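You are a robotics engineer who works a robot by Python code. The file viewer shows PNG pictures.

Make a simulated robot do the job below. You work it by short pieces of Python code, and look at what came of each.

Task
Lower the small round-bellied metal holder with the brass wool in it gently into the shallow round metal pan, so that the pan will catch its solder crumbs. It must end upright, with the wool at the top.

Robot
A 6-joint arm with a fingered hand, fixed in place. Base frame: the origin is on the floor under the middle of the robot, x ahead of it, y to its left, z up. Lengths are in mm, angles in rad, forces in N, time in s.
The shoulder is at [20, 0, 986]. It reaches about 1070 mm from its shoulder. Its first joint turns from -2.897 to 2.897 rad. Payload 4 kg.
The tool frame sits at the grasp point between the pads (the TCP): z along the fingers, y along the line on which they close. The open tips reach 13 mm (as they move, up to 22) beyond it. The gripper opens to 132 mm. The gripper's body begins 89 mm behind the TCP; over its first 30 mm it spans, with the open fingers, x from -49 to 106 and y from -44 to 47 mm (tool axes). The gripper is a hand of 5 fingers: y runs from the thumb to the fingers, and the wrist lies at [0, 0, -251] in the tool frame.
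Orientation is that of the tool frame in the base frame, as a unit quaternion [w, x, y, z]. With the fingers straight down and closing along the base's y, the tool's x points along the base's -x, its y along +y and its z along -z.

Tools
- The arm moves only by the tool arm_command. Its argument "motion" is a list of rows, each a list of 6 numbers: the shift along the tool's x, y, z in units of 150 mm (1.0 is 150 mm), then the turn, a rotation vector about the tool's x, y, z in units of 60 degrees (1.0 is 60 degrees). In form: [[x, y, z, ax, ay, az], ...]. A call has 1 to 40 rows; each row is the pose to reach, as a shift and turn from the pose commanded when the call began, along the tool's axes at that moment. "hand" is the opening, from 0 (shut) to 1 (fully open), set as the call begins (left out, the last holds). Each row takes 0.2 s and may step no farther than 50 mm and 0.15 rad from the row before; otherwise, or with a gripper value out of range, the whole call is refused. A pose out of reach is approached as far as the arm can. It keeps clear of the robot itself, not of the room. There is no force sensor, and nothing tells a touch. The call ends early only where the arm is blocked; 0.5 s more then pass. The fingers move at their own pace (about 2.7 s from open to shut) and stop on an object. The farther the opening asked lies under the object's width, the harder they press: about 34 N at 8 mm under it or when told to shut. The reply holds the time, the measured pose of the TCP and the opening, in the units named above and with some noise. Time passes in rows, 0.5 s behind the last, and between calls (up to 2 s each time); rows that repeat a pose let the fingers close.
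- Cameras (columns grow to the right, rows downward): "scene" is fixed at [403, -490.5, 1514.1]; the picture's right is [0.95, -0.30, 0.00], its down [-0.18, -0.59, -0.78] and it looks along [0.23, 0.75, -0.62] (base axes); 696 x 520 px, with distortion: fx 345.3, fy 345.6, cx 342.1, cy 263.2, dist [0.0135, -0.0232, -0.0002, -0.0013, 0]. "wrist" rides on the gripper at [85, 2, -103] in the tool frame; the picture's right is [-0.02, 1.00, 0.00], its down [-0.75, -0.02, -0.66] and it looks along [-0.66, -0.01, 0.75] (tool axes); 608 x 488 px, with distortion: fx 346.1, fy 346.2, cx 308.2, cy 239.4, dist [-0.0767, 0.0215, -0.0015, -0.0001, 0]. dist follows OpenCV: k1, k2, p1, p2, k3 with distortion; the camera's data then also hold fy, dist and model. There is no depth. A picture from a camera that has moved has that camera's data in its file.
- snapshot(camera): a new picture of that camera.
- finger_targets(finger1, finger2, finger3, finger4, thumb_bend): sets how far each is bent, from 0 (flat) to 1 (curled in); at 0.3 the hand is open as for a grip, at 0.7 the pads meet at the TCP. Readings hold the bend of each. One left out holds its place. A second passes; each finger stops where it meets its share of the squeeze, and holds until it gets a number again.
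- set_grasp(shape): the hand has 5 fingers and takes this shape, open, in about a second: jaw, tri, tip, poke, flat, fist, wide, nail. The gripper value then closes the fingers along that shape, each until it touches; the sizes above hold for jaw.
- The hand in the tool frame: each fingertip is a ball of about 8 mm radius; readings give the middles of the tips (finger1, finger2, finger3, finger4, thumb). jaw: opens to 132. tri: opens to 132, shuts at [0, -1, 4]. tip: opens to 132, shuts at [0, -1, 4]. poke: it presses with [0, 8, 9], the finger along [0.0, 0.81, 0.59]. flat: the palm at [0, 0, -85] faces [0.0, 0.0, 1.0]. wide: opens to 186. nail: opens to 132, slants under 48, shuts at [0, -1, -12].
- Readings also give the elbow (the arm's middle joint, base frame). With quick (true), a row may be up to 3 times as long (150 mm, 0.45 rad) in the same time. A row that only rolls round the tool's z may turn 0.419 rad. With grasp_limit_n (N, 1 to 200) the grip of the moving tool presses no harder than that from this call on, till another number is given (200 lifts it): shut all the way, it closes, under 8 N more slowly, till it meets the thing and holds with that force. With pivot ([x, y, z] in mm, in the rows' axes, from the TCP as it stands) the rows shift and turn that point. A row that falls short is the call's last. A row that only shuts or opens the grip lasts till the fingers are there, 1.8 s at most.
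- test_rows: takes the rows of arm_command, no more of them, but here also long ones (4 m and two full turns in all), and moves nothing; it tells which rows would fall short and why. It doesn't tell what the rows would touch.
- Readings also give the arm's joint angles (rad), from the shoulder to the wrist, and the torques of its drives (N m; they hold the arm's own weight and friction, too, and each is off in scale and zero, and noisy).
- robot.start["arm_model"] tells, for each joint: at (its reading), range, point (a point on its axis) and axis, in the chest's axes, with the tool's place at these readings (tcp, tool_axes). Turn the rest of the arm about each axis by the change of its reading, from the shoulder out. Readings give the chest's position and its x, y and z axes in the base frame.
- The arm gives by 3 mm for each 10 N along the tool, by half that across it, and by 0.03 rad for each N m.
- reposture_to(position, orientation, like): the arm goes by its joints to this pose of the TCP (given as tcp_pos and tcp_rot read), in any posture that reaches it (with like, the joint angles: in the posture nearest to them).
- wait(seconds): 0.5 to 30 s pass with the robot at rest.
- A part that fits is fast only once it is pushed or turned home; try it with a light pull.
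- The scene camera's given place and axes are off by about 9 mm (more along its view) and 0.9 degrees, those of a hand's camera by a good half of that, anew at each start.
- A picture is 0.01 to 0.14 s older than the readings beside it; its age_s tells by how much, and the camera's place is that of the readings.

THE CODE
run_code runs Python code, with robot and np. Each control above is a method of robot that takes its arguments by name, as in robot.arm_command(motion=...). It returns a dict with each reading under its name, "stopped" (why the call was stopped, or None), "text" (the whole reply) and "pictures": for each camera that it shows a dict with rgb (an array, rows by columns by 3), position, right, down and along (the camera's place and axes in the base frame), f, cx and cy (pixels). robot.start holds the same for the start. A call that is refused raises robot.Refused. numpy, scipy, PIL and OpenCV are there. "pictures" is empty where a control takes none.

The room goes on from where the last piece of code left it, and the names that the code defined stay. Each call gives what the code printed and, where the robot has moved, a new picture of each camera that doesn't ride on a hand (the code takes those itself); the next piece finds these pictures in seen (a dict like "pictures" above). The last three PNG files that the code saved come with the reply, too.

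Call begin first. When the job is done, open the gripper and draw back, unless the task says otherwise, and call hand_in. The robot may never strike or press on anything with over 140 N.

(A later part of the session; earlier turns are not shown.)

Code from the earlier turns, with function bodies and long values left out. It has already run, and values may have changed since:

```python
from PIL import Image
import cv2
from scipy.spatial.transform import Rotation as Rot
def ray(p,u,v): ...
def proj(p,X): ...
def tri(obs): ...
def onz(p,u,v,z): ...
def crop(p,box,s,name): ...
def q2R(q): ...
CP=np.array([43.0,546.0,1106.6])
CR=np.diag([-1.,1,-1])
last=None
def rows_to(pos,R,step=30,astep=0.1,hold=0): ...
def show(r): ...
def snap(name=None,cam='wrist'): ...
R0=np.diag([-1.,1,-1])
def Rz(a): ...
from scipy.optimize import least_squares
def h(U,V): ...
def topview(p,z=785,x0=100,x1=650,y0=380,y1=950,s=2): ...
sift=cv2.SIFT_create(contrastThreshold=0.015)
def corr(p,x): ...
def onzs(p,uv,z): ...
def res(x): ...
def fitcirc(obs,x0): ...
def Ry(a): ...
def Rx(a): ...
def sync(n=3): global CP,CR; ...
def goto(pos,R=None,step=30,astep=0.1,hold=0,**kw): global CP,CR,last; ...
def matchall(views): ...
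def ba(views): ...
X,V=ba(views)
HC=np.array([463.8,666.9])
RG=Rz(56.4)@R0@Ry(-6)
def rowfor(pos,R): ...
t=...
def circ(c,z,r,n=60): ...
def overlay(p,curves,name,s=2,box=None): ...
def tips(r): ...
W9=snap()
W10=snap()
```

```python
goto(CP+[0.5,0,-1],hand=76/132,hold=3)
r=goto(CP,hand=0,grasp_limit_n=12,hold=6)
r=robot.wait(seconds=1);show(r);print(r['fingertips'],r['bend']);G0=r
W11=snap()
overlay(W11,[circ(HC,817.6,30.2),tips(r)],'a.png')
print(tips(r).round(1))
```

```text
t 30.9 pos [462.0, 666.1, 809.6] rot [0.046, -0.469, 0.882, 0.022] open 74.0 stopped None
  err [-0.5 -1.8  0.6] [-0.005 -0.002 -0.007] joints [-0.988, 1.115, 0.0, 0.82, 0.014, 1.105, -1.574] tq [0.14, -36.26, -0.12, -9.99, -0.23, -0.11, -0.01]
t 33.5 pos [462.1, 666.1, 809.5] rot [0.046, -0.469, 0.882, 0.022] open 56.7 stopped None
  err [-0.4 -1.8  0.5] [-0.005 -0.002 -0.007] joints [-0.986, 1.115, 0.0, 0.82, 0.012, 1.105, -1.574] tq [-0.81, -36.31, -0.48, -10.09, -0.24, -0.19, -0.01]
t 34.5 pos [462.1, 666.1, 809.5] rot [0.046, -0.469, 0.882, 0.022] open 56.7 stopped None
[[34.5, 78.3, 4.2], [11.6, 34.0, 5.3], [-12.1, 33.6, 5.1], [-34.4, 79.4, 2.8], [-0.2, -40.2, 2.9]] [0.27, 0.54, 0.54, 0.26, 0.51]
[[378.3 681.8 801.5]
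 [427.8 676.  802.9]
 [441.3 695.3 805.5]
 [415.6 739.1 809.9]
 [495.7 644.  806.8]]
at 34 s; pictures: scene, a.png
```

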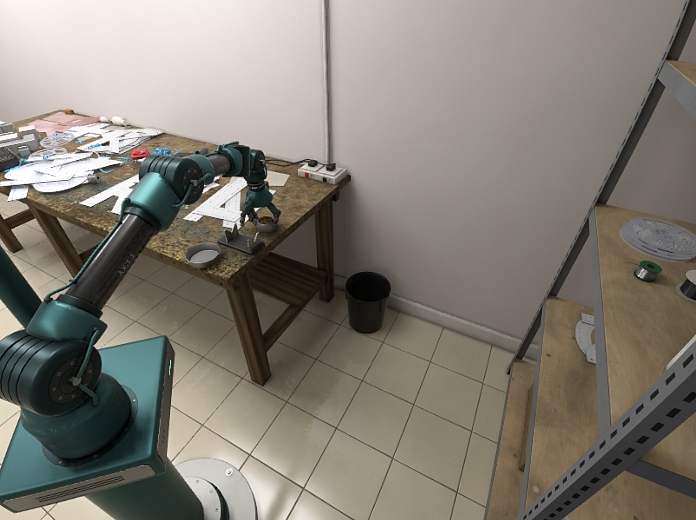

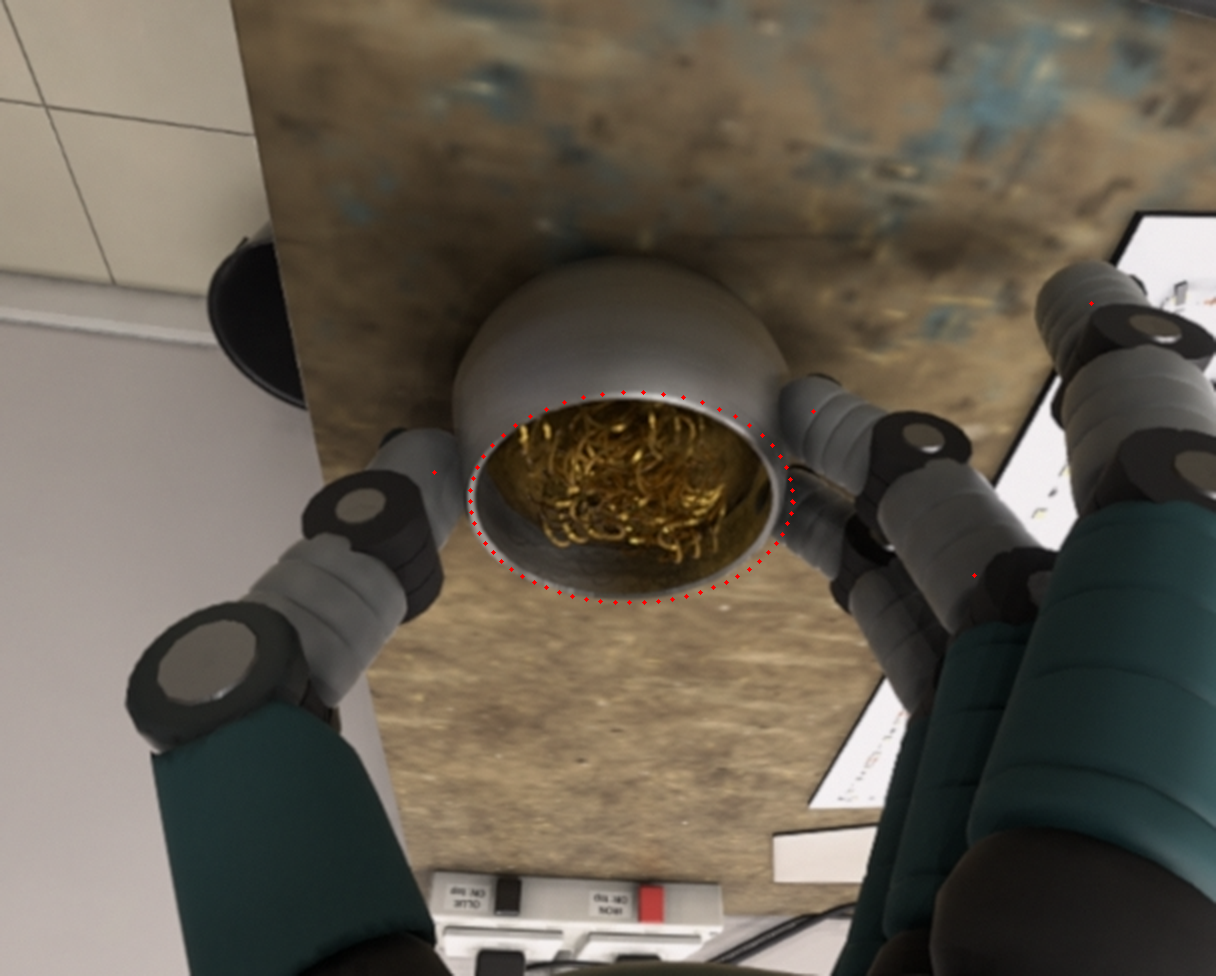

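```python
GP=CP.copy()
r=goto(GP+[0,0,20],step=4,hold=3);print(r['fingertips'])
W12=snap('a.png')
Image.fromarray(np.hstack([W11['rgb'][100:330,170:460],W12['rgb'][100:330,170:460]])).resize((1740,690),Image.LANCZOS).save('b.png')
crop(snap(cam='scene'),(215,170,305,260),10,'s.png')
```

```text
t 36.1 pos [462.9, 666.3, 832.0] rot [0.046, -0.469, 0.882, 0.022] open 56.7 stopped None
  err [ 0.4 -1.6  3. ] [-0.005 -0.002 -0.007] joints [-0.988, 1.096, 0.0, 0.799, 0.014, 1.147, -1.576] tq [-0.06, -36.91, -0.01, -10.87, -0.21, -0.16, -0.03]
[[34.5, 78.3, 4.2], [11.6, 34.0, 5.3], [-12.1, 33.6, 5.1], [-34.9, 77.9, 3.0], [-0.2, -40.2, 2.9]]
at 36 s; pictures: scene, a.png, b.png, s.png
```

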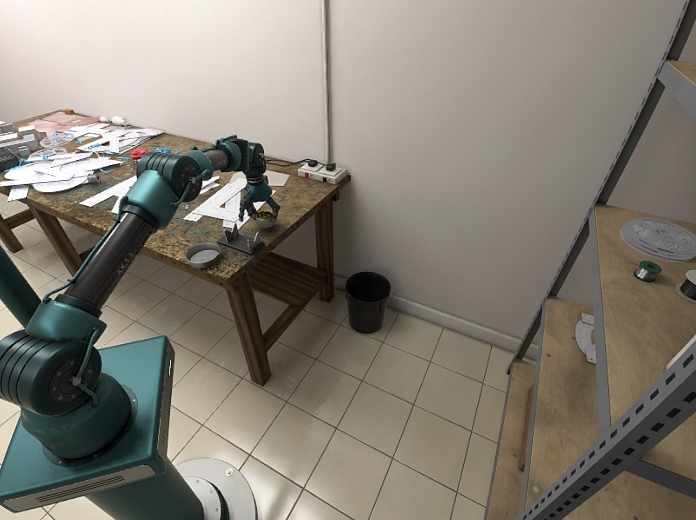

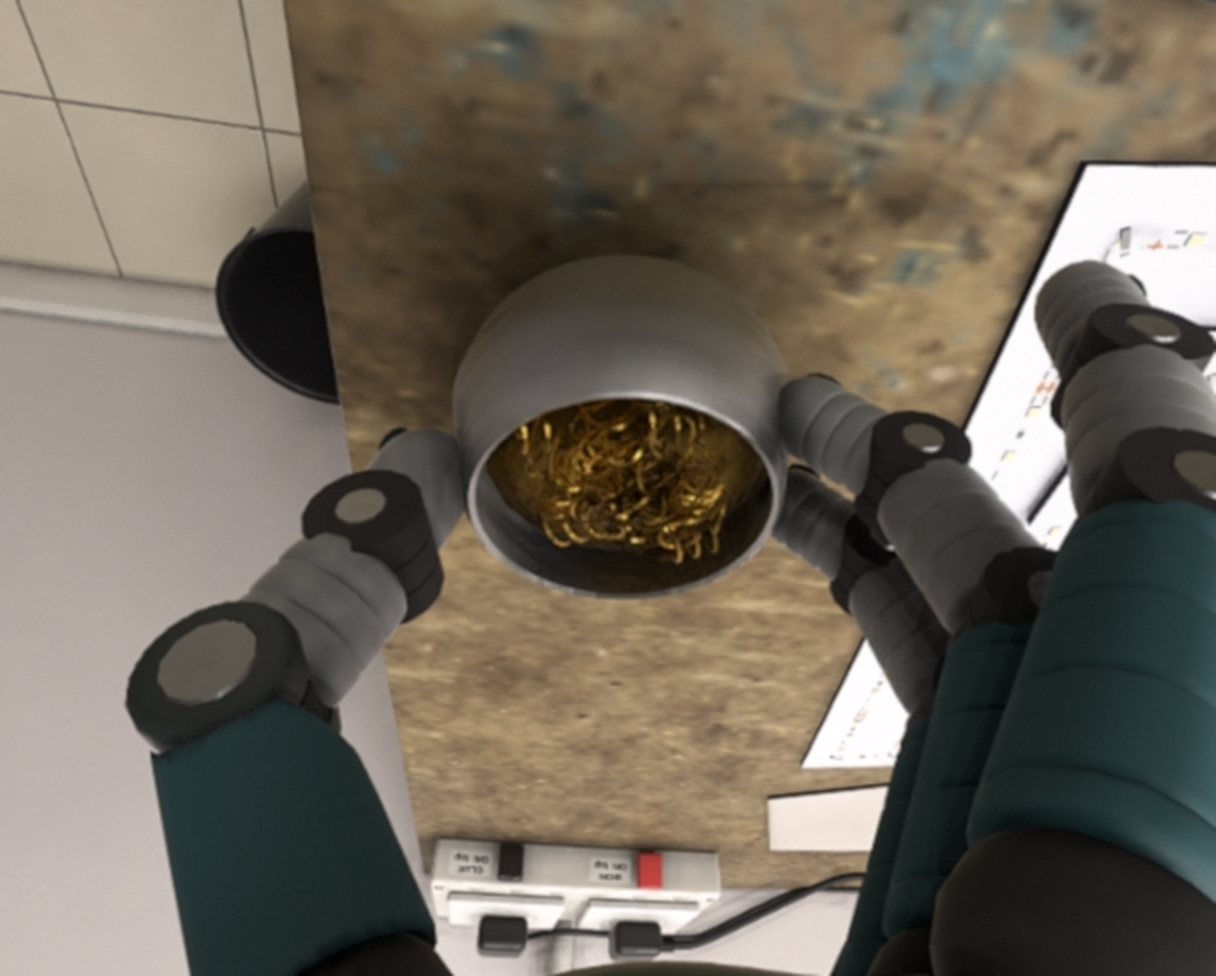

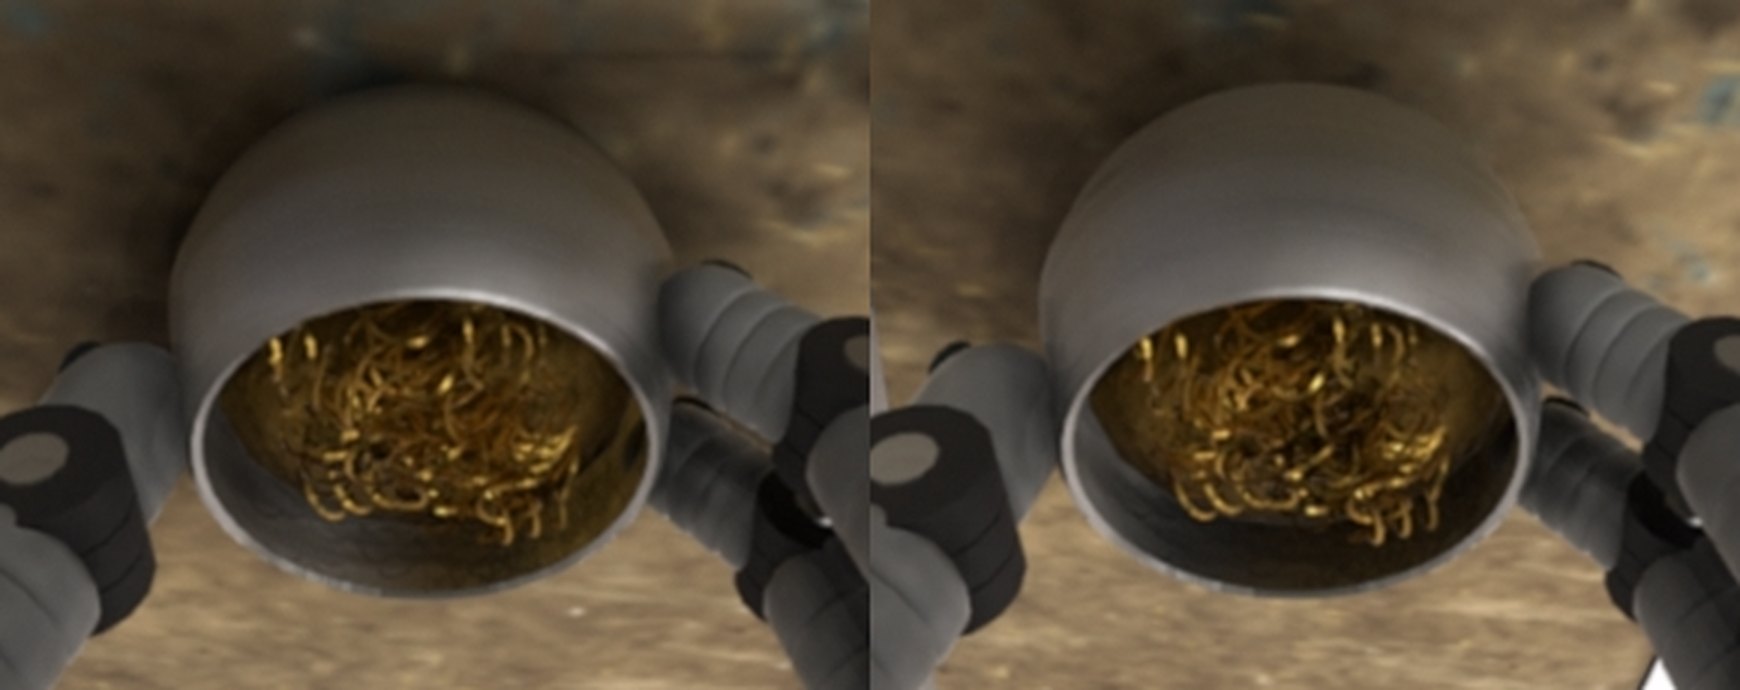

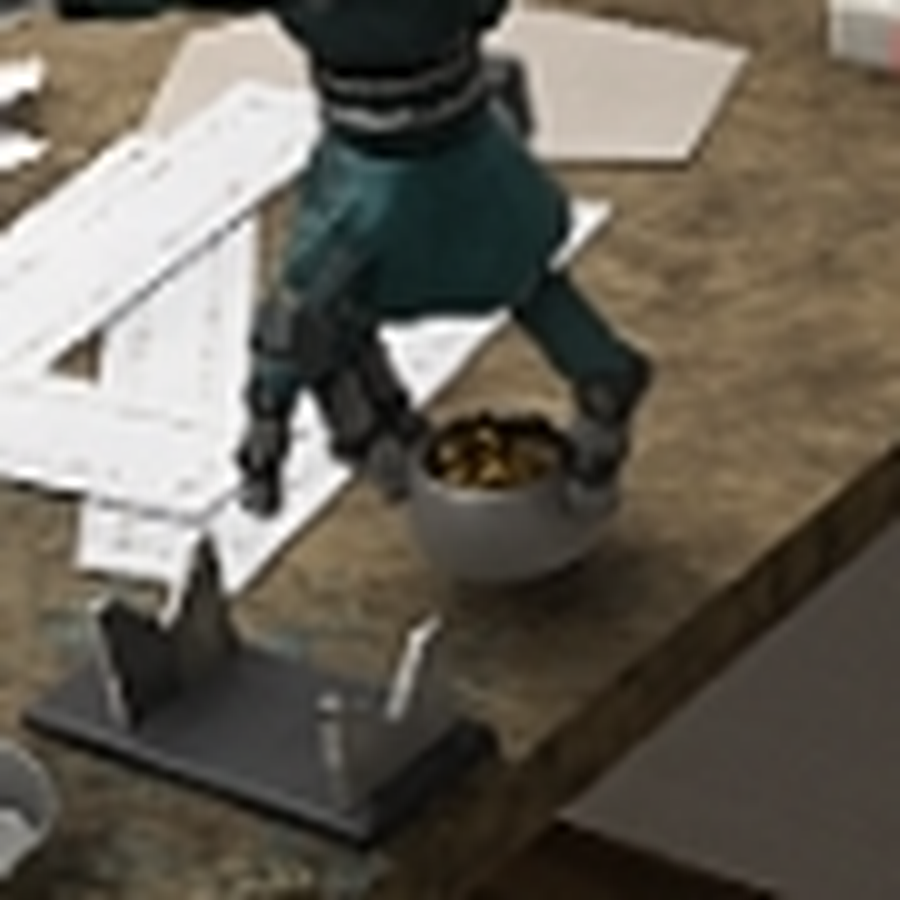

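```python
goto([455,657,905],step=10)
PC=np.array([240.2,535.1])
off=HC-np.array(G0['tcp_pos'][:2]);print('holder minus tcp',off)
goto([*(PC-off),905],step=14)
r=goto([*(PC-off),862],step=8,hold=3);print(r['fingertips'])
W13=snap()
overlay(W13,[circ(PC,809,55.9),circ(PC,784.3,47.6),tips(r)],'a.png')
crop(snap(cam='scene'),(160,190,260,290),9,'s.png')
```

```text
t 38.1 pos [454.9, 656.5, 906.3] rot [0.046, -0.469, 0.882, 0.022] open 56.7 stopped None
  err [-0.1 -0.5  1.3] [-0.005 -0.002 -0.007] joints [-0.99, 0.997, 0.0, 0.803, 0.019, 1.241, -1.578] tq [-0.08, -36.12, -0.16, -10.81, -0.15, -0.02, -0.03]
holder minus tcp [1.7 0.8]
t 42.1 pos [239.5, 534.1, 906.7] rot [0.047, -0.47, 0.881, 0.022] open 57.0 stopped None
  err [ 1.  -0.2  1.7] [-0.004 -0.004 -0.004] joints [-1.201, 0.511, 0.0, 1.78, 0.038, 0.75, -1.377] tq [-0.73, -25.46, -0.22, -8.92, -0.08, -0.09, -0.03]
t 44.1 pos [238.9, 533.2, 864.5] rot [0.046, -0.469, 0.882, 0.02] open 57.0 stopped None
  err [ 0.4 -1.1  2.5] [-0.008 -0.004 -0.007] joints [-1.199, 0.567, 0.0, 1.822, 0.033, 0.654, -1.372] tq [0.08, -25.21, -0.22, -8.75, -0.14, -0.21, -0.02]
[[34.5, 78.3, 4.2], [11.6, 34.0, 5.3], [-12.1, 33.6, 5.1], [-34.9, 77.9, 3.0], [-0.2, -40.2, 2.9]]
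at 44 s; pictures: scene, a.png, s.png
```

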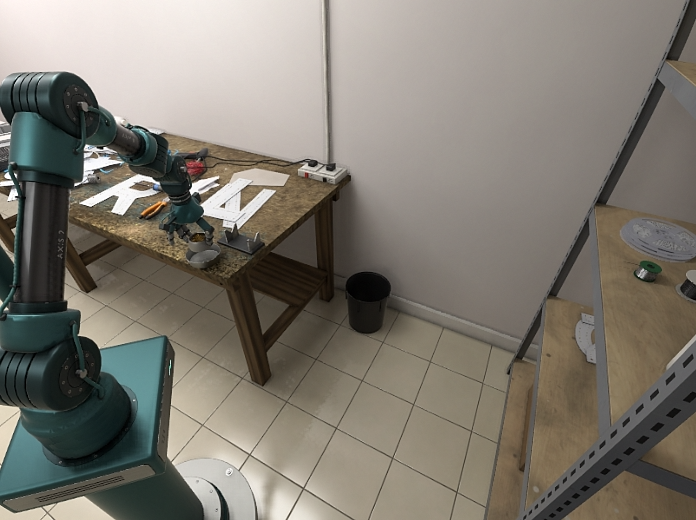

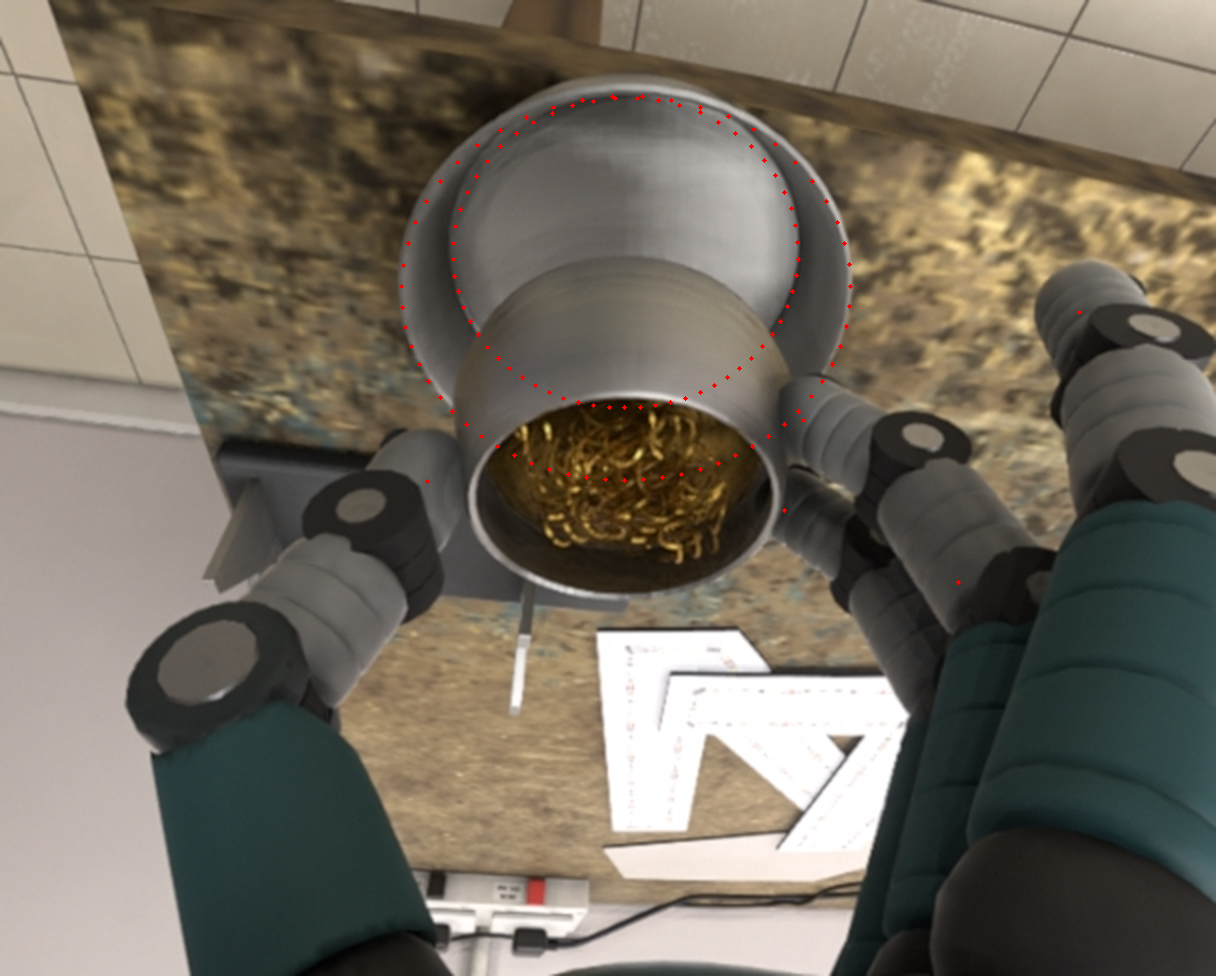

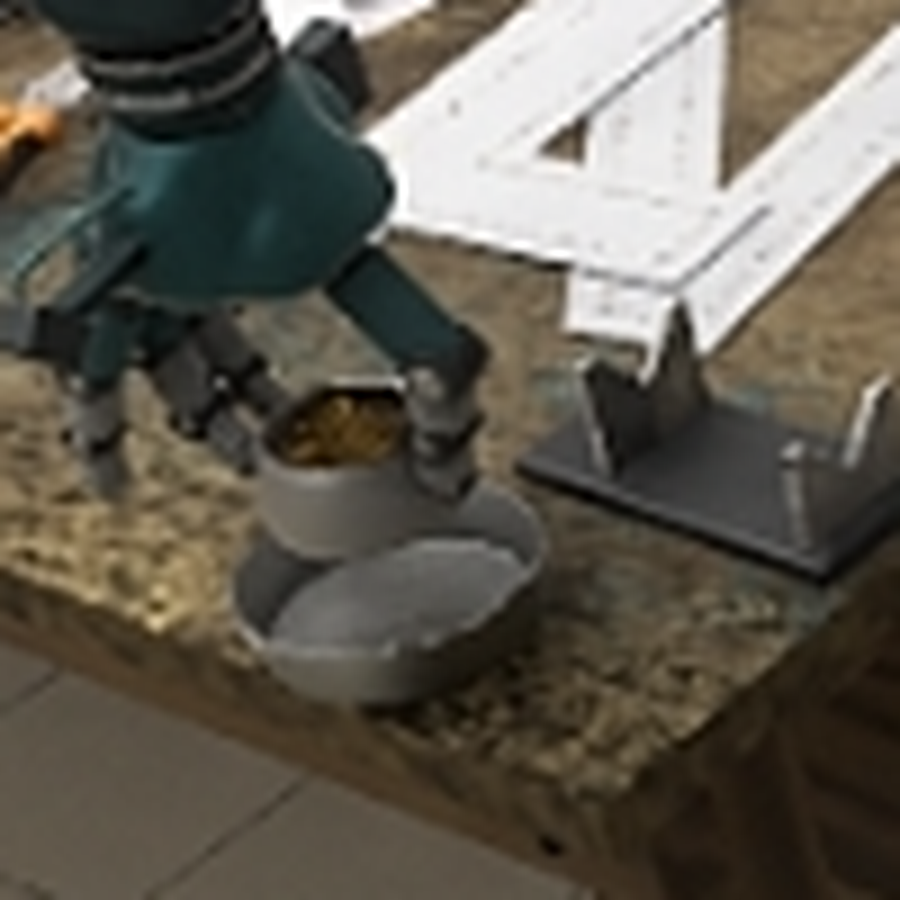

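```python
r=goto([*(PC-off),822],step=5,hold=3);print(r['fingertips'])
W14=snap()
ZT=X[6]
# table map from refined views, then PnP
def feats(p):
    t=topview(p,z=ZT,s=3,x0=100,x1=620,y0=400,y1=850)
    k,d=sift.detectAndCompute(cv2.cvtColor(t[0],cv2.COLOR_RGB2GRAY),None)
    pts=np.array([a.pt for a in k])
    uv=np.array([[float(cv2.getRectSubPix(t[j],(1,1),tuple(map(float,a)))[0,0]) for j in(1,2)] for a in pts])
    return pts,d,uv
MAP=[(v,)+feats(v) for v in V[1:]]
def locate(p):
    q=corr(p,X[:6]);pts,d,uv=feats(q);P3=[];U=[]
    for v,pt2,d2,uv2 in MAP:
        for a,b in cv2.BFMatcher().knnMatch(d,d2,k=2):
            if a.distance<0.8*b.distance and np.linalg.norm(pts[a.queryIdx]-pt2[a.trainIdx])<18:
                P3.append(onzs(v,[uv2[a.trainIdx]],ZT)[0]);U.append(uv[a.queryIdx])
    P3=np.array(P3);U=np.array(U)
    def f(x): return np.r_[(proj(corr(q,x),P3)-U).ravel()]
    s=least_squares(f,np.zeros(6),loss='cauchy',f_scale=0.7,x_scale=[1,1,1,.003,.003,.003])
    e=np.linalg.norm(s.fun.reshape(-1,2),axis=1)
    o=corr(q,s.x);print('n',len(U),'inl',(e<1.5).sum(),'corr',s.x.round(3),'cam',o['position'].round(1))
    return o
def frame(p): return np.c_[p['right'],p['down'],p['along']],p['position']
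L11=locate(W11);L14=locate(W14);L13=locate(W13)
def held(L):
    R1,t1=frame(L11);R2,t2=frame(L)
    b=R2@R1.T@(np.r_[HC,ZT]-t1)+t2;up=R2@R1.T@np.array([0,0,1.])
    print('holder base',b.round(1),'up',up.round(3));return b
held(L13);held(L14)
def overlayL(L,curves,name,s=2):
    im=np.array(Image.fromarray(L['rgb']).resize((608*s,488*s),Image.LANCZOS))
    for c in curves:
        for u,v in (proj(L,c)+.5)*s-.5: cv2.circle(im,(int(round(u)),int(round(v))),2,(255,0,0),-1)
    Image.fromarray(im).save(name)
overlayL(L14,[circ(PC,809,55.9),circ(PC,784.3,47.6)],'a.png')
overlayL(L13,[circ(PC,809,55.9),circ(PC,784.3,47.6)],'b.png')
crop(snap(cam='scene'),(160,190,260,290),9,'s.png')
```

```text
t 46.4 pos [238.6, 533.6, 824.4] rot [0.046, -0.469, 0.882, 0.02] open 56.9 stopped None
  err [ 0.1 -0.7  2.4] [-0.008 -0.004 -0.007] joints [-1.199, 0.63, 0.0, 1.847, 0.031, 0.567, -1.37] tq [-0.46, -27.28, -0.09, -7.71, -0.16, -0.05, -0.01]
[[34.5, 78.3, 4.2], [11.6, 34.0, 5.3], [-12.1, 33.6, 5.1], [-34.9, 77.9, 3.0], [-0.2, -40.2, 2.9]]
n 660 inl 652 corr [0.95  0.382 0.758 0.001 0.001 0.001] cam [407.2 584.6 901.1]
n 1581 inl 1540 corr [-0.344  1.215  1.157  0.002  0.002 -0.   ] cam [183.9 452.7 914.6]
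n 2073 inl 2023 corr [-0.132  1.498  2.205  0.001  0.001 -0.   ] cam [183.7 452.2 955.1]
holder base [240.3 534.5 835.1] up [-0.     0.001  1.   ]
holder base [240.5 535.  794.6] up [0.    0.001 1.   ]
at 46 s; pictures: scene, a.png, b.png, s.png
```

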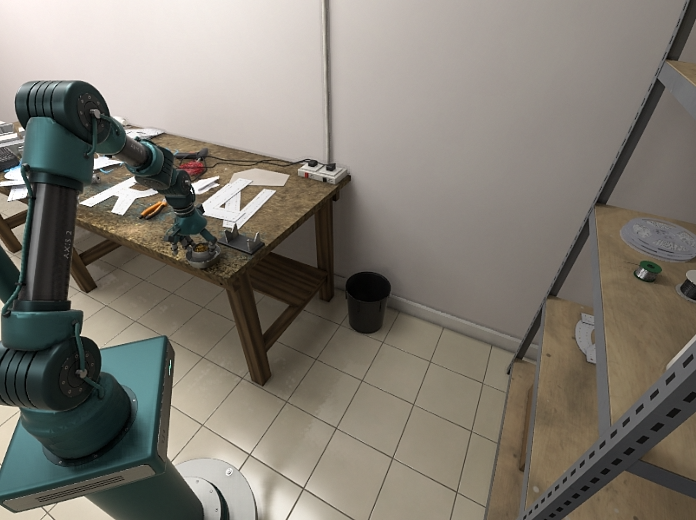

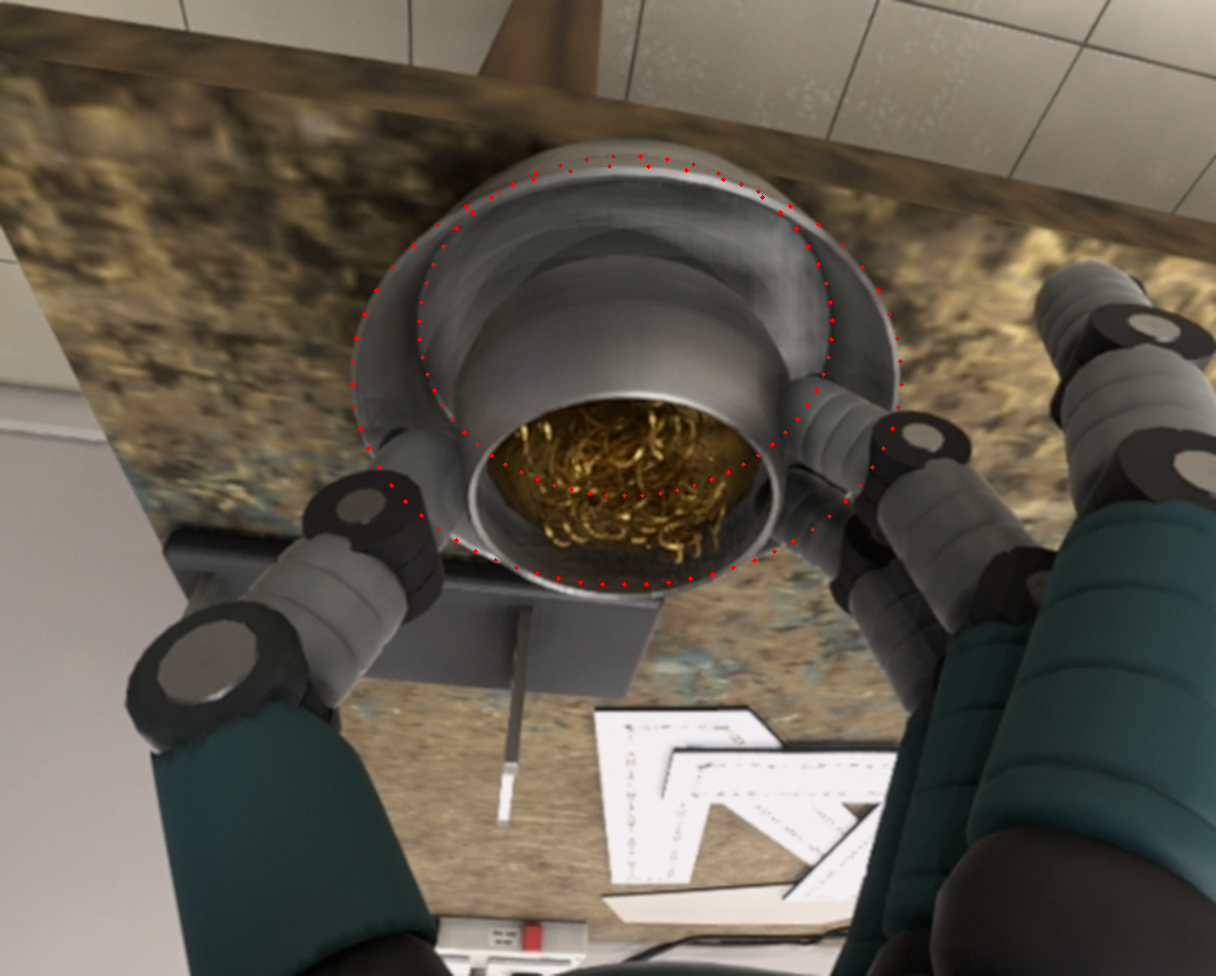

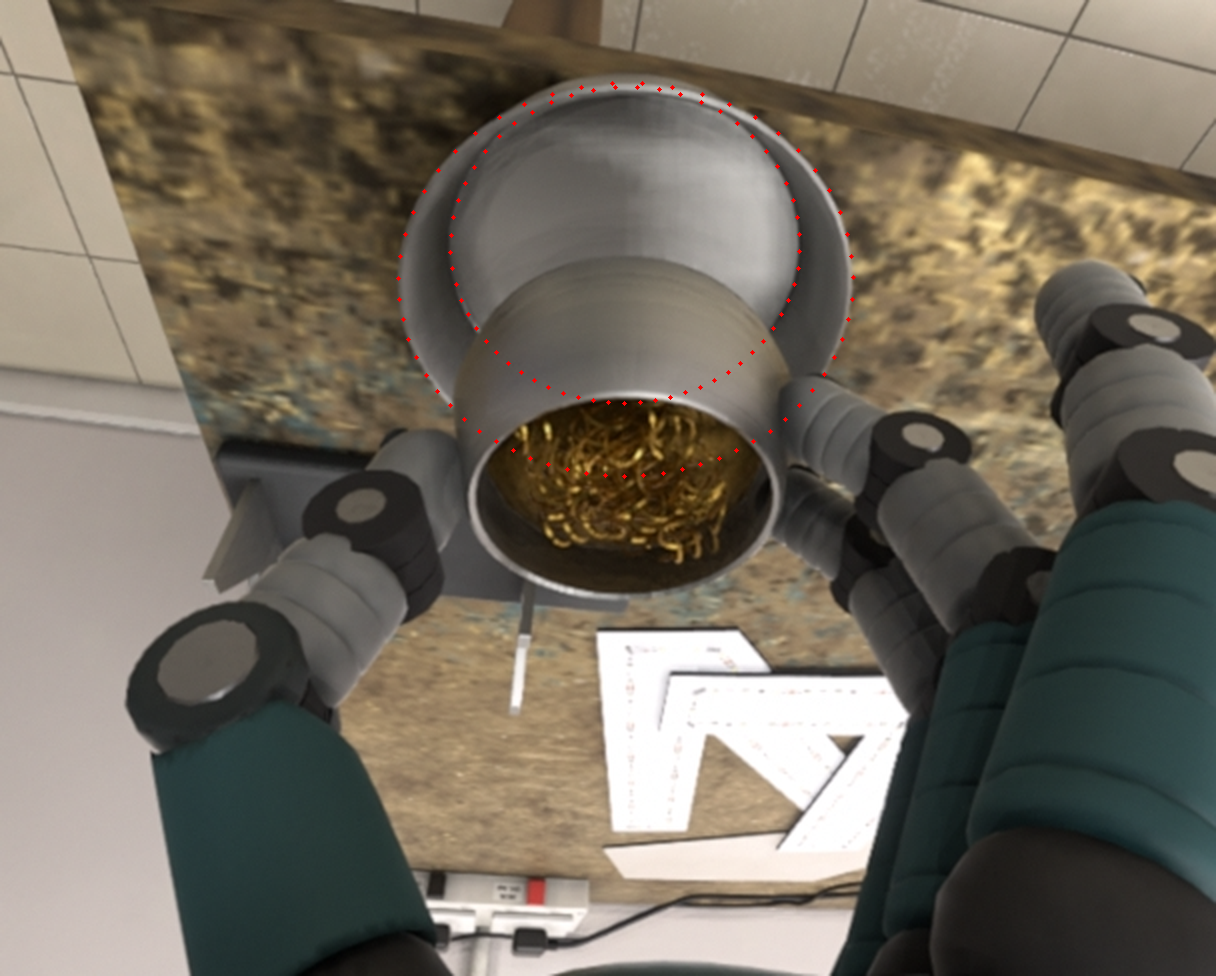

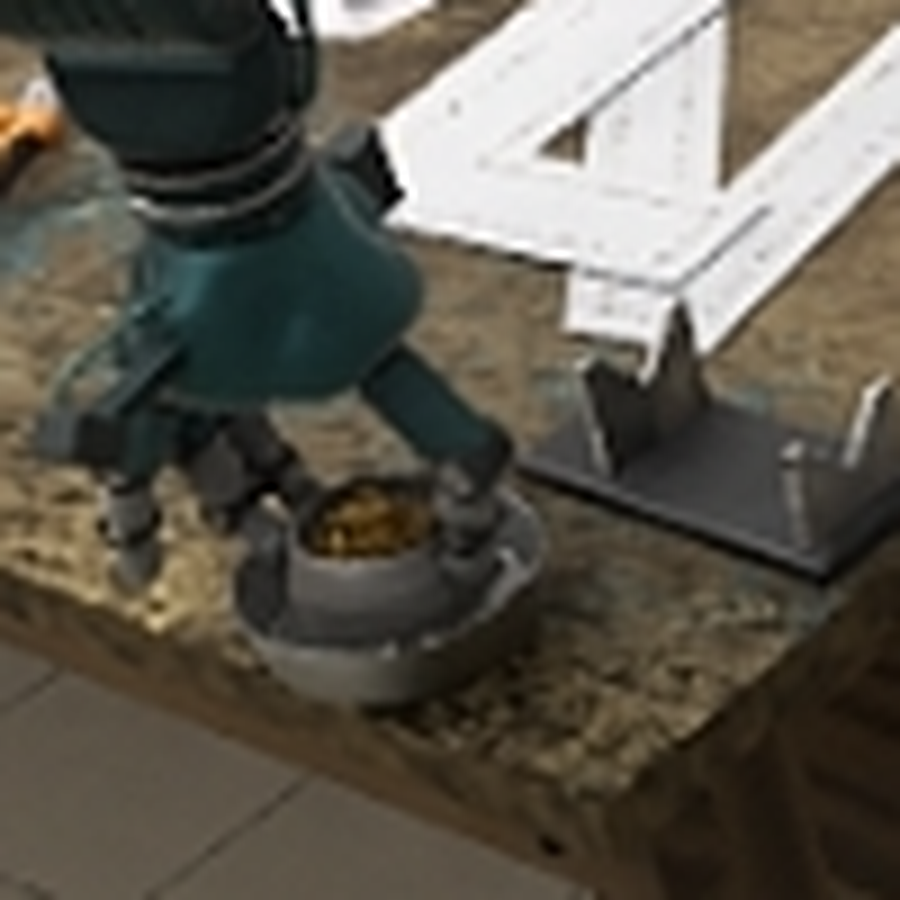

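```python
def rimshift(p,ref):
    g=lambda a:cv2.cvtColor(a['rgb'],cv2.COLOR_RGB2GRAY)[190:300,232:395].astype('f4')
    a,b=g(ref),g(p);return np.round(cv2.phaseCorrelate(a,b,cv2.createHanningWindow(a.shape[::-1],cv2.CV_32F))[0],2)
for z in (815,813,812,811):
    r=goto([*(PC-off),z],step=1.5,hold=2)
    p=snap();L=locate(p);held(L);print('   shift in grip',rimshift(p,W14),r['fingertips'])
W15=p
overlayL(L,[circ(PC,809,55.9)],'a.png')
```

```text
t 47.9 pos [238.2, 532.8, 816.4] rot [0.046, -0.469, 0.882, 0.02] open 56.9 stopped None
  err [-0.3 -1.5  1.4] [-0.008 -0.004 -0.007] joints [-1.199, 0.639, 0.0, 1.854, 0.031, 0.553, -1.368] tq [-0.14, -26.37, -0.26, -8.12, -0.19, -0.28, 0.01]
n 1515 inl 1498 corr [-0.039 -0.777  0.407  0.002  0.001 -0.001] cam [183.7 452.1 908.2]
holder base [240.3 534.4 788.1] up [-0.     0.001  1.   ]
   shift in grip [-0.07  0.04] [[34.5, 78.3, 4.2], [11.6, 34.0, 5.3], [-12.1, 33.6, 5.1], [-34.9, 77.9, 3.0], [-0.2, -40.2, 2.9]]
t 48.8 pos [238.6, 533.9, 813.9] rot [0.046, -0.469, 0.882, 0.02] open 56.9 stopped None
  err [ 0.1 -0.4  0.9] [-0.008 -0.004 -0.007] joints [-1.199, 0.642, 0.0, 1.854, 0.031, 0.548, -1.368] tq [-0.65, -27.16, -0.23, -7.73, -0.24, -0.2, 0.0]
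n 1438 inl 1393 corr [-0.238  1.451  0.184  0.     0.002 -0.002] cam [183.8 452.2 905.5]
holder base [240.4 534.5 785.5] up [-0.     0.001  1.   ]
   shift in grip [-0.05  0.17] [[34.5, 78.3, 4.2], [11.6, 34.0, 5.3], [-12.1, 33.6, 5.1], [-34.9, 77.9, 3.0], [-0.2, -40.2, 2.9]]
t 49.5 pos [238.6, 533.9, 813.8] rot [0.046, -0.469, 0.882, 0.02] open 56.9 stopped None
  err [ 0.1 -0.4  1.8] [-0.008 -0.004 -0.007] joints [-1.197, 0.644, 0.0, 1.854, 0.031, 0.548, -1.368] tq [0.02, -26.49, -0.03, -7.53, -0.24, -0.21, -0.04]
n 1400 inl 1360 corr [-0.217  1.406  0.198  0.     0.002 -0.001] cam [183.9 452.2 905.4]
holder base [240.4 534.5 785.4] up [0.    0.001 1.   ]
   shift in grip [-0.17  0.29] [[34.5, 78.3, 4.2], [11.6, 34.0, 5.3], [-12.1, 33.6, 5.1], [-34.9, 77.9, 3.0], [-0.2, -40.2, 2.9]]
t 50.2 pos [238.6, 534.0, 813.5] rot [0.046, -0.469, 0.882, 0.021] open 56.9 stopped None
  err [ 0.1 -0.3  2.5] [-0.007 -0.003 -0.007] joints [-1.197, 0.644, 0.0, 1.854, 0.03, 0.546, -1.368] tq [-0.58, -24.7, -0.39, -6.54, -0.21, -0.06, -0.07]
n 1430 inl 1387 corr [-0.256  1.494  0.189  0.     0.002 -0.002] cam [183.9 452.2 905.1]
holder base [240.4 534.6 785.1] up [0. 0. 1.]
   shift in grip [-0.18  0.79] [[34.5, 78.3, 4.2], [11.6, 34.0, 5.3], [-12.1, 33.6, 5.1], [-34.9, 77.9, 3.0], [-0.2, -40.2, 2.9]]
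at 50 s; pictures: scene, a.png
```

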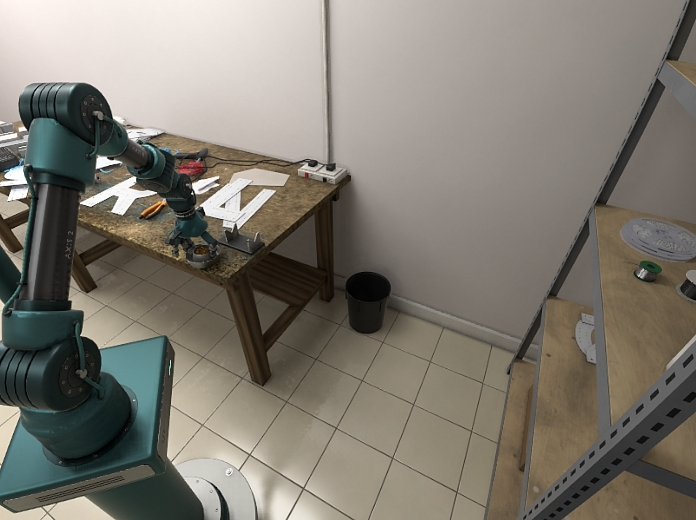

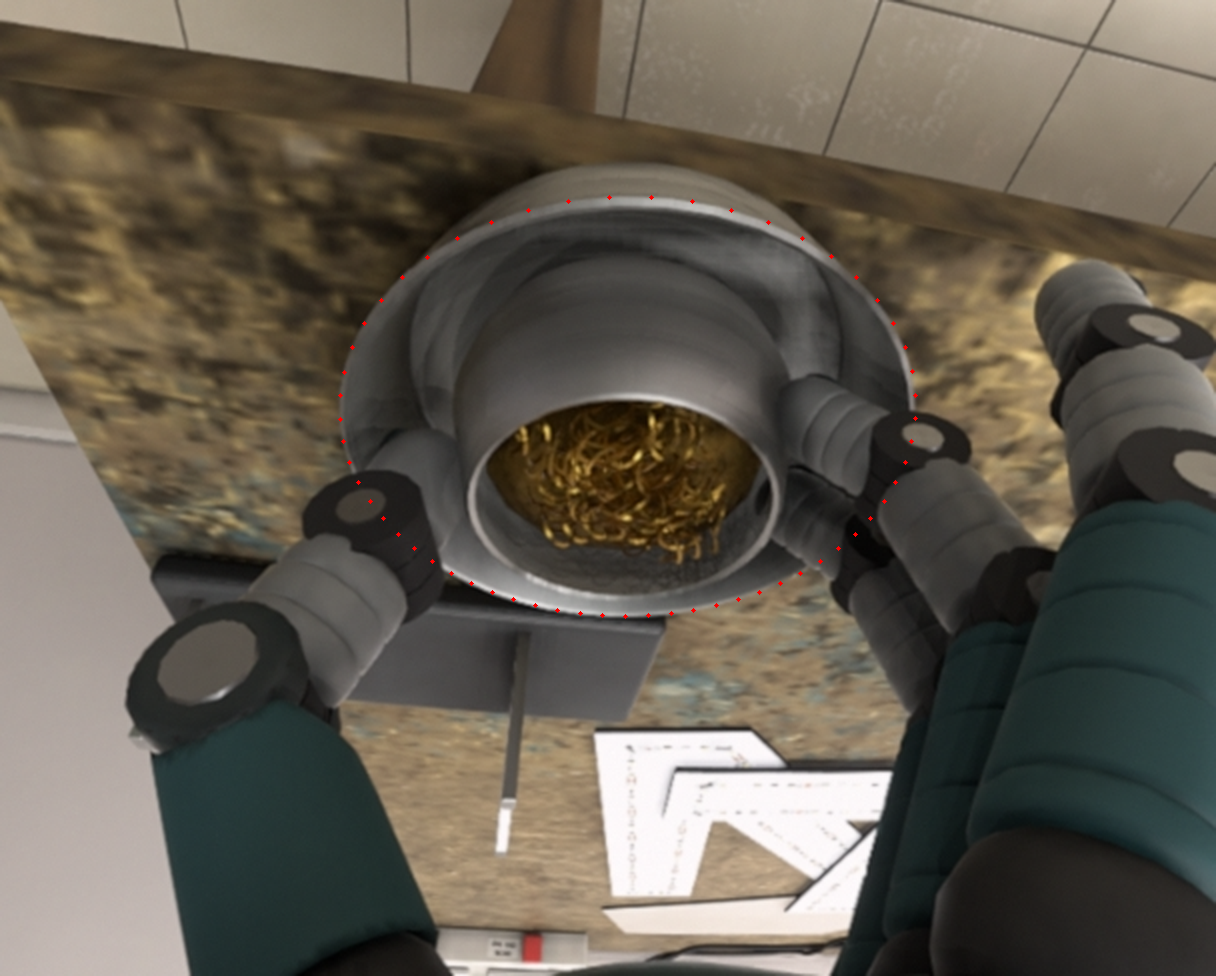

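```python
goto([*(PC-off),812],hold=1)
r=goto(CP,hand=66/132,hold=6);print(r['fingertips'])
r=robot.wait(seconds=0.5);show(r);print(r['fingertips'])
p=snap();L=locate(p);print(rimshift(p,W14))
overlayL(L,[circ(PC,809,55.9)],'a.png')
```

```text
t 50.8 pos [239.0, 533.5, 813.4] rot [0.045, -0.469, 0.882, 0.021] open 56.9 stopped None
  err [ 0.5 -0.8  1.4] [-0.007 -0.001 -0.007] joints [-1.196, 0.644, 0.0, 1.854, 0.03, 0.546, -1.37] tq [0.29, -25.82, -0.37, -7.58, -0.09, -0.18, -0.07]
t 53.6 pos [238.8, 533.6, 813.1] rot [0.045, -0.469, 0.882, 0.021] open 65.2 stopped None
  err [ 0.3 -0.7  1.1] [-0.007 -0.001 -0.007] joints [-1.196, 0.644, 0.0, 1.854, 0.03, 0.546, -1.37] tq [0.26, -24.66, -0.14, -6.59, 0.21, -0.04, -0.04]
[[34.5, 78.3, 4.2], [12.0, 37.1, 4.9], [-11.9, 38.8, 5.3], [-34.9, 77.9, 3.0], [0.7, -45.2, 3.5]]
t 54.1 pos [238.8, 533.6, 813.2] rot [0.043, -0.47, 0.882, 0.022] open 65.5 stopped None
[[34.5, 78.3, 4.2], [12.0, 37.1, 4.9], [-11.9, 38.8, 5.3], [-34.9, 77.9, 3.0], [0.7, -45.2, 3.5]]
n 1361 inl 1321 corr [-0.076  0.825  0.185  0.002  0.001  0.   ] cam [184.7 452.  905. ]
[-5.51  1.17]
at 54 s; pictures: scene, a.png
```

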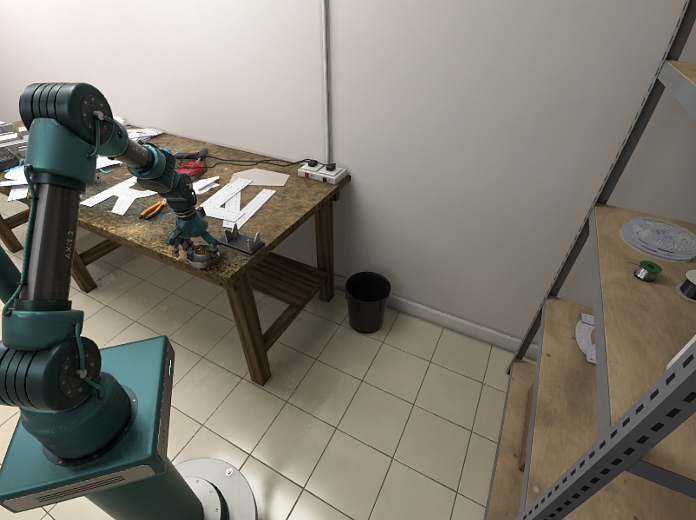

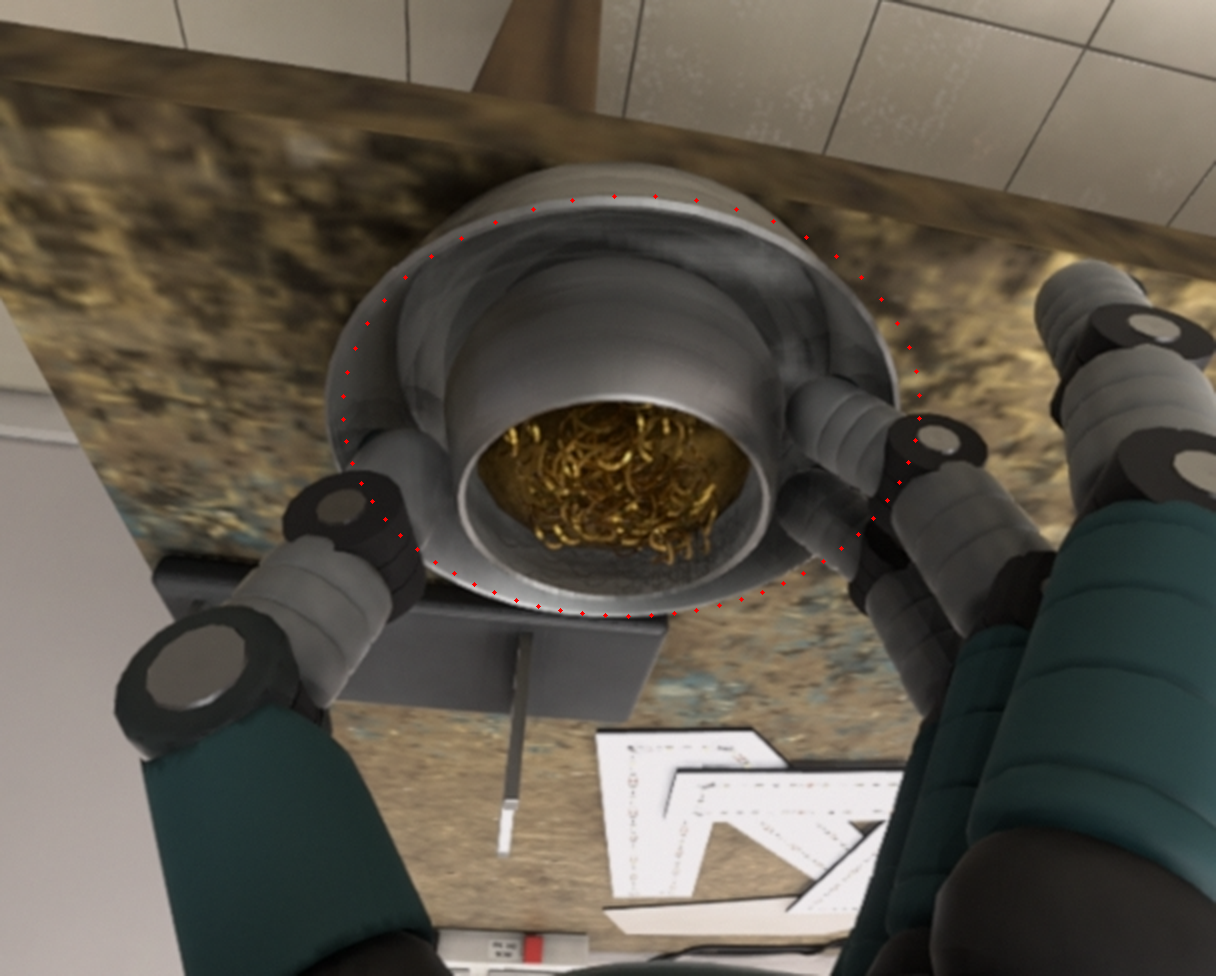

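```python
r=goto(CP+[0,0,8],step=1.5,hold=2);print(r['fingertips'])
p=snap();L=locate(p);overlayL(L,[circ(PC,809,55.9)],'a.png')
crop(snap(cam='scene'),(160,190,260,290),9,'s.png')
```

```text
t 56.1 pos [239.4, 534.1, 821.7] rot [0.046, -0.469, 0.882, 0.022] open 64.5 stopped None
  err [ 0.9 -0.2  1.7] [-0.005 -0.002 -0.007] joints [-1.197, 0.632, 0.0, 1.85, 0.031, 0.562, -1.372] tq [-0.52, -26.35, -0.24, -7.71, -0.19, -0.11, -0.06]
[[34.9, 102.0, -11.9], [12.8, 41.0, 6.0], [-12.2, 40.9, 5.6], [-35.8, 101.9, -11.6], [0.5, -41.6, 2.7]]
n 1842 inl 1787 corr [-0.543  1.574  0.703  0.002  0.002 -0.   ] cam [184.9 451.9 912.6]
at 56 s; pictures: scene, a.png, s.png
```

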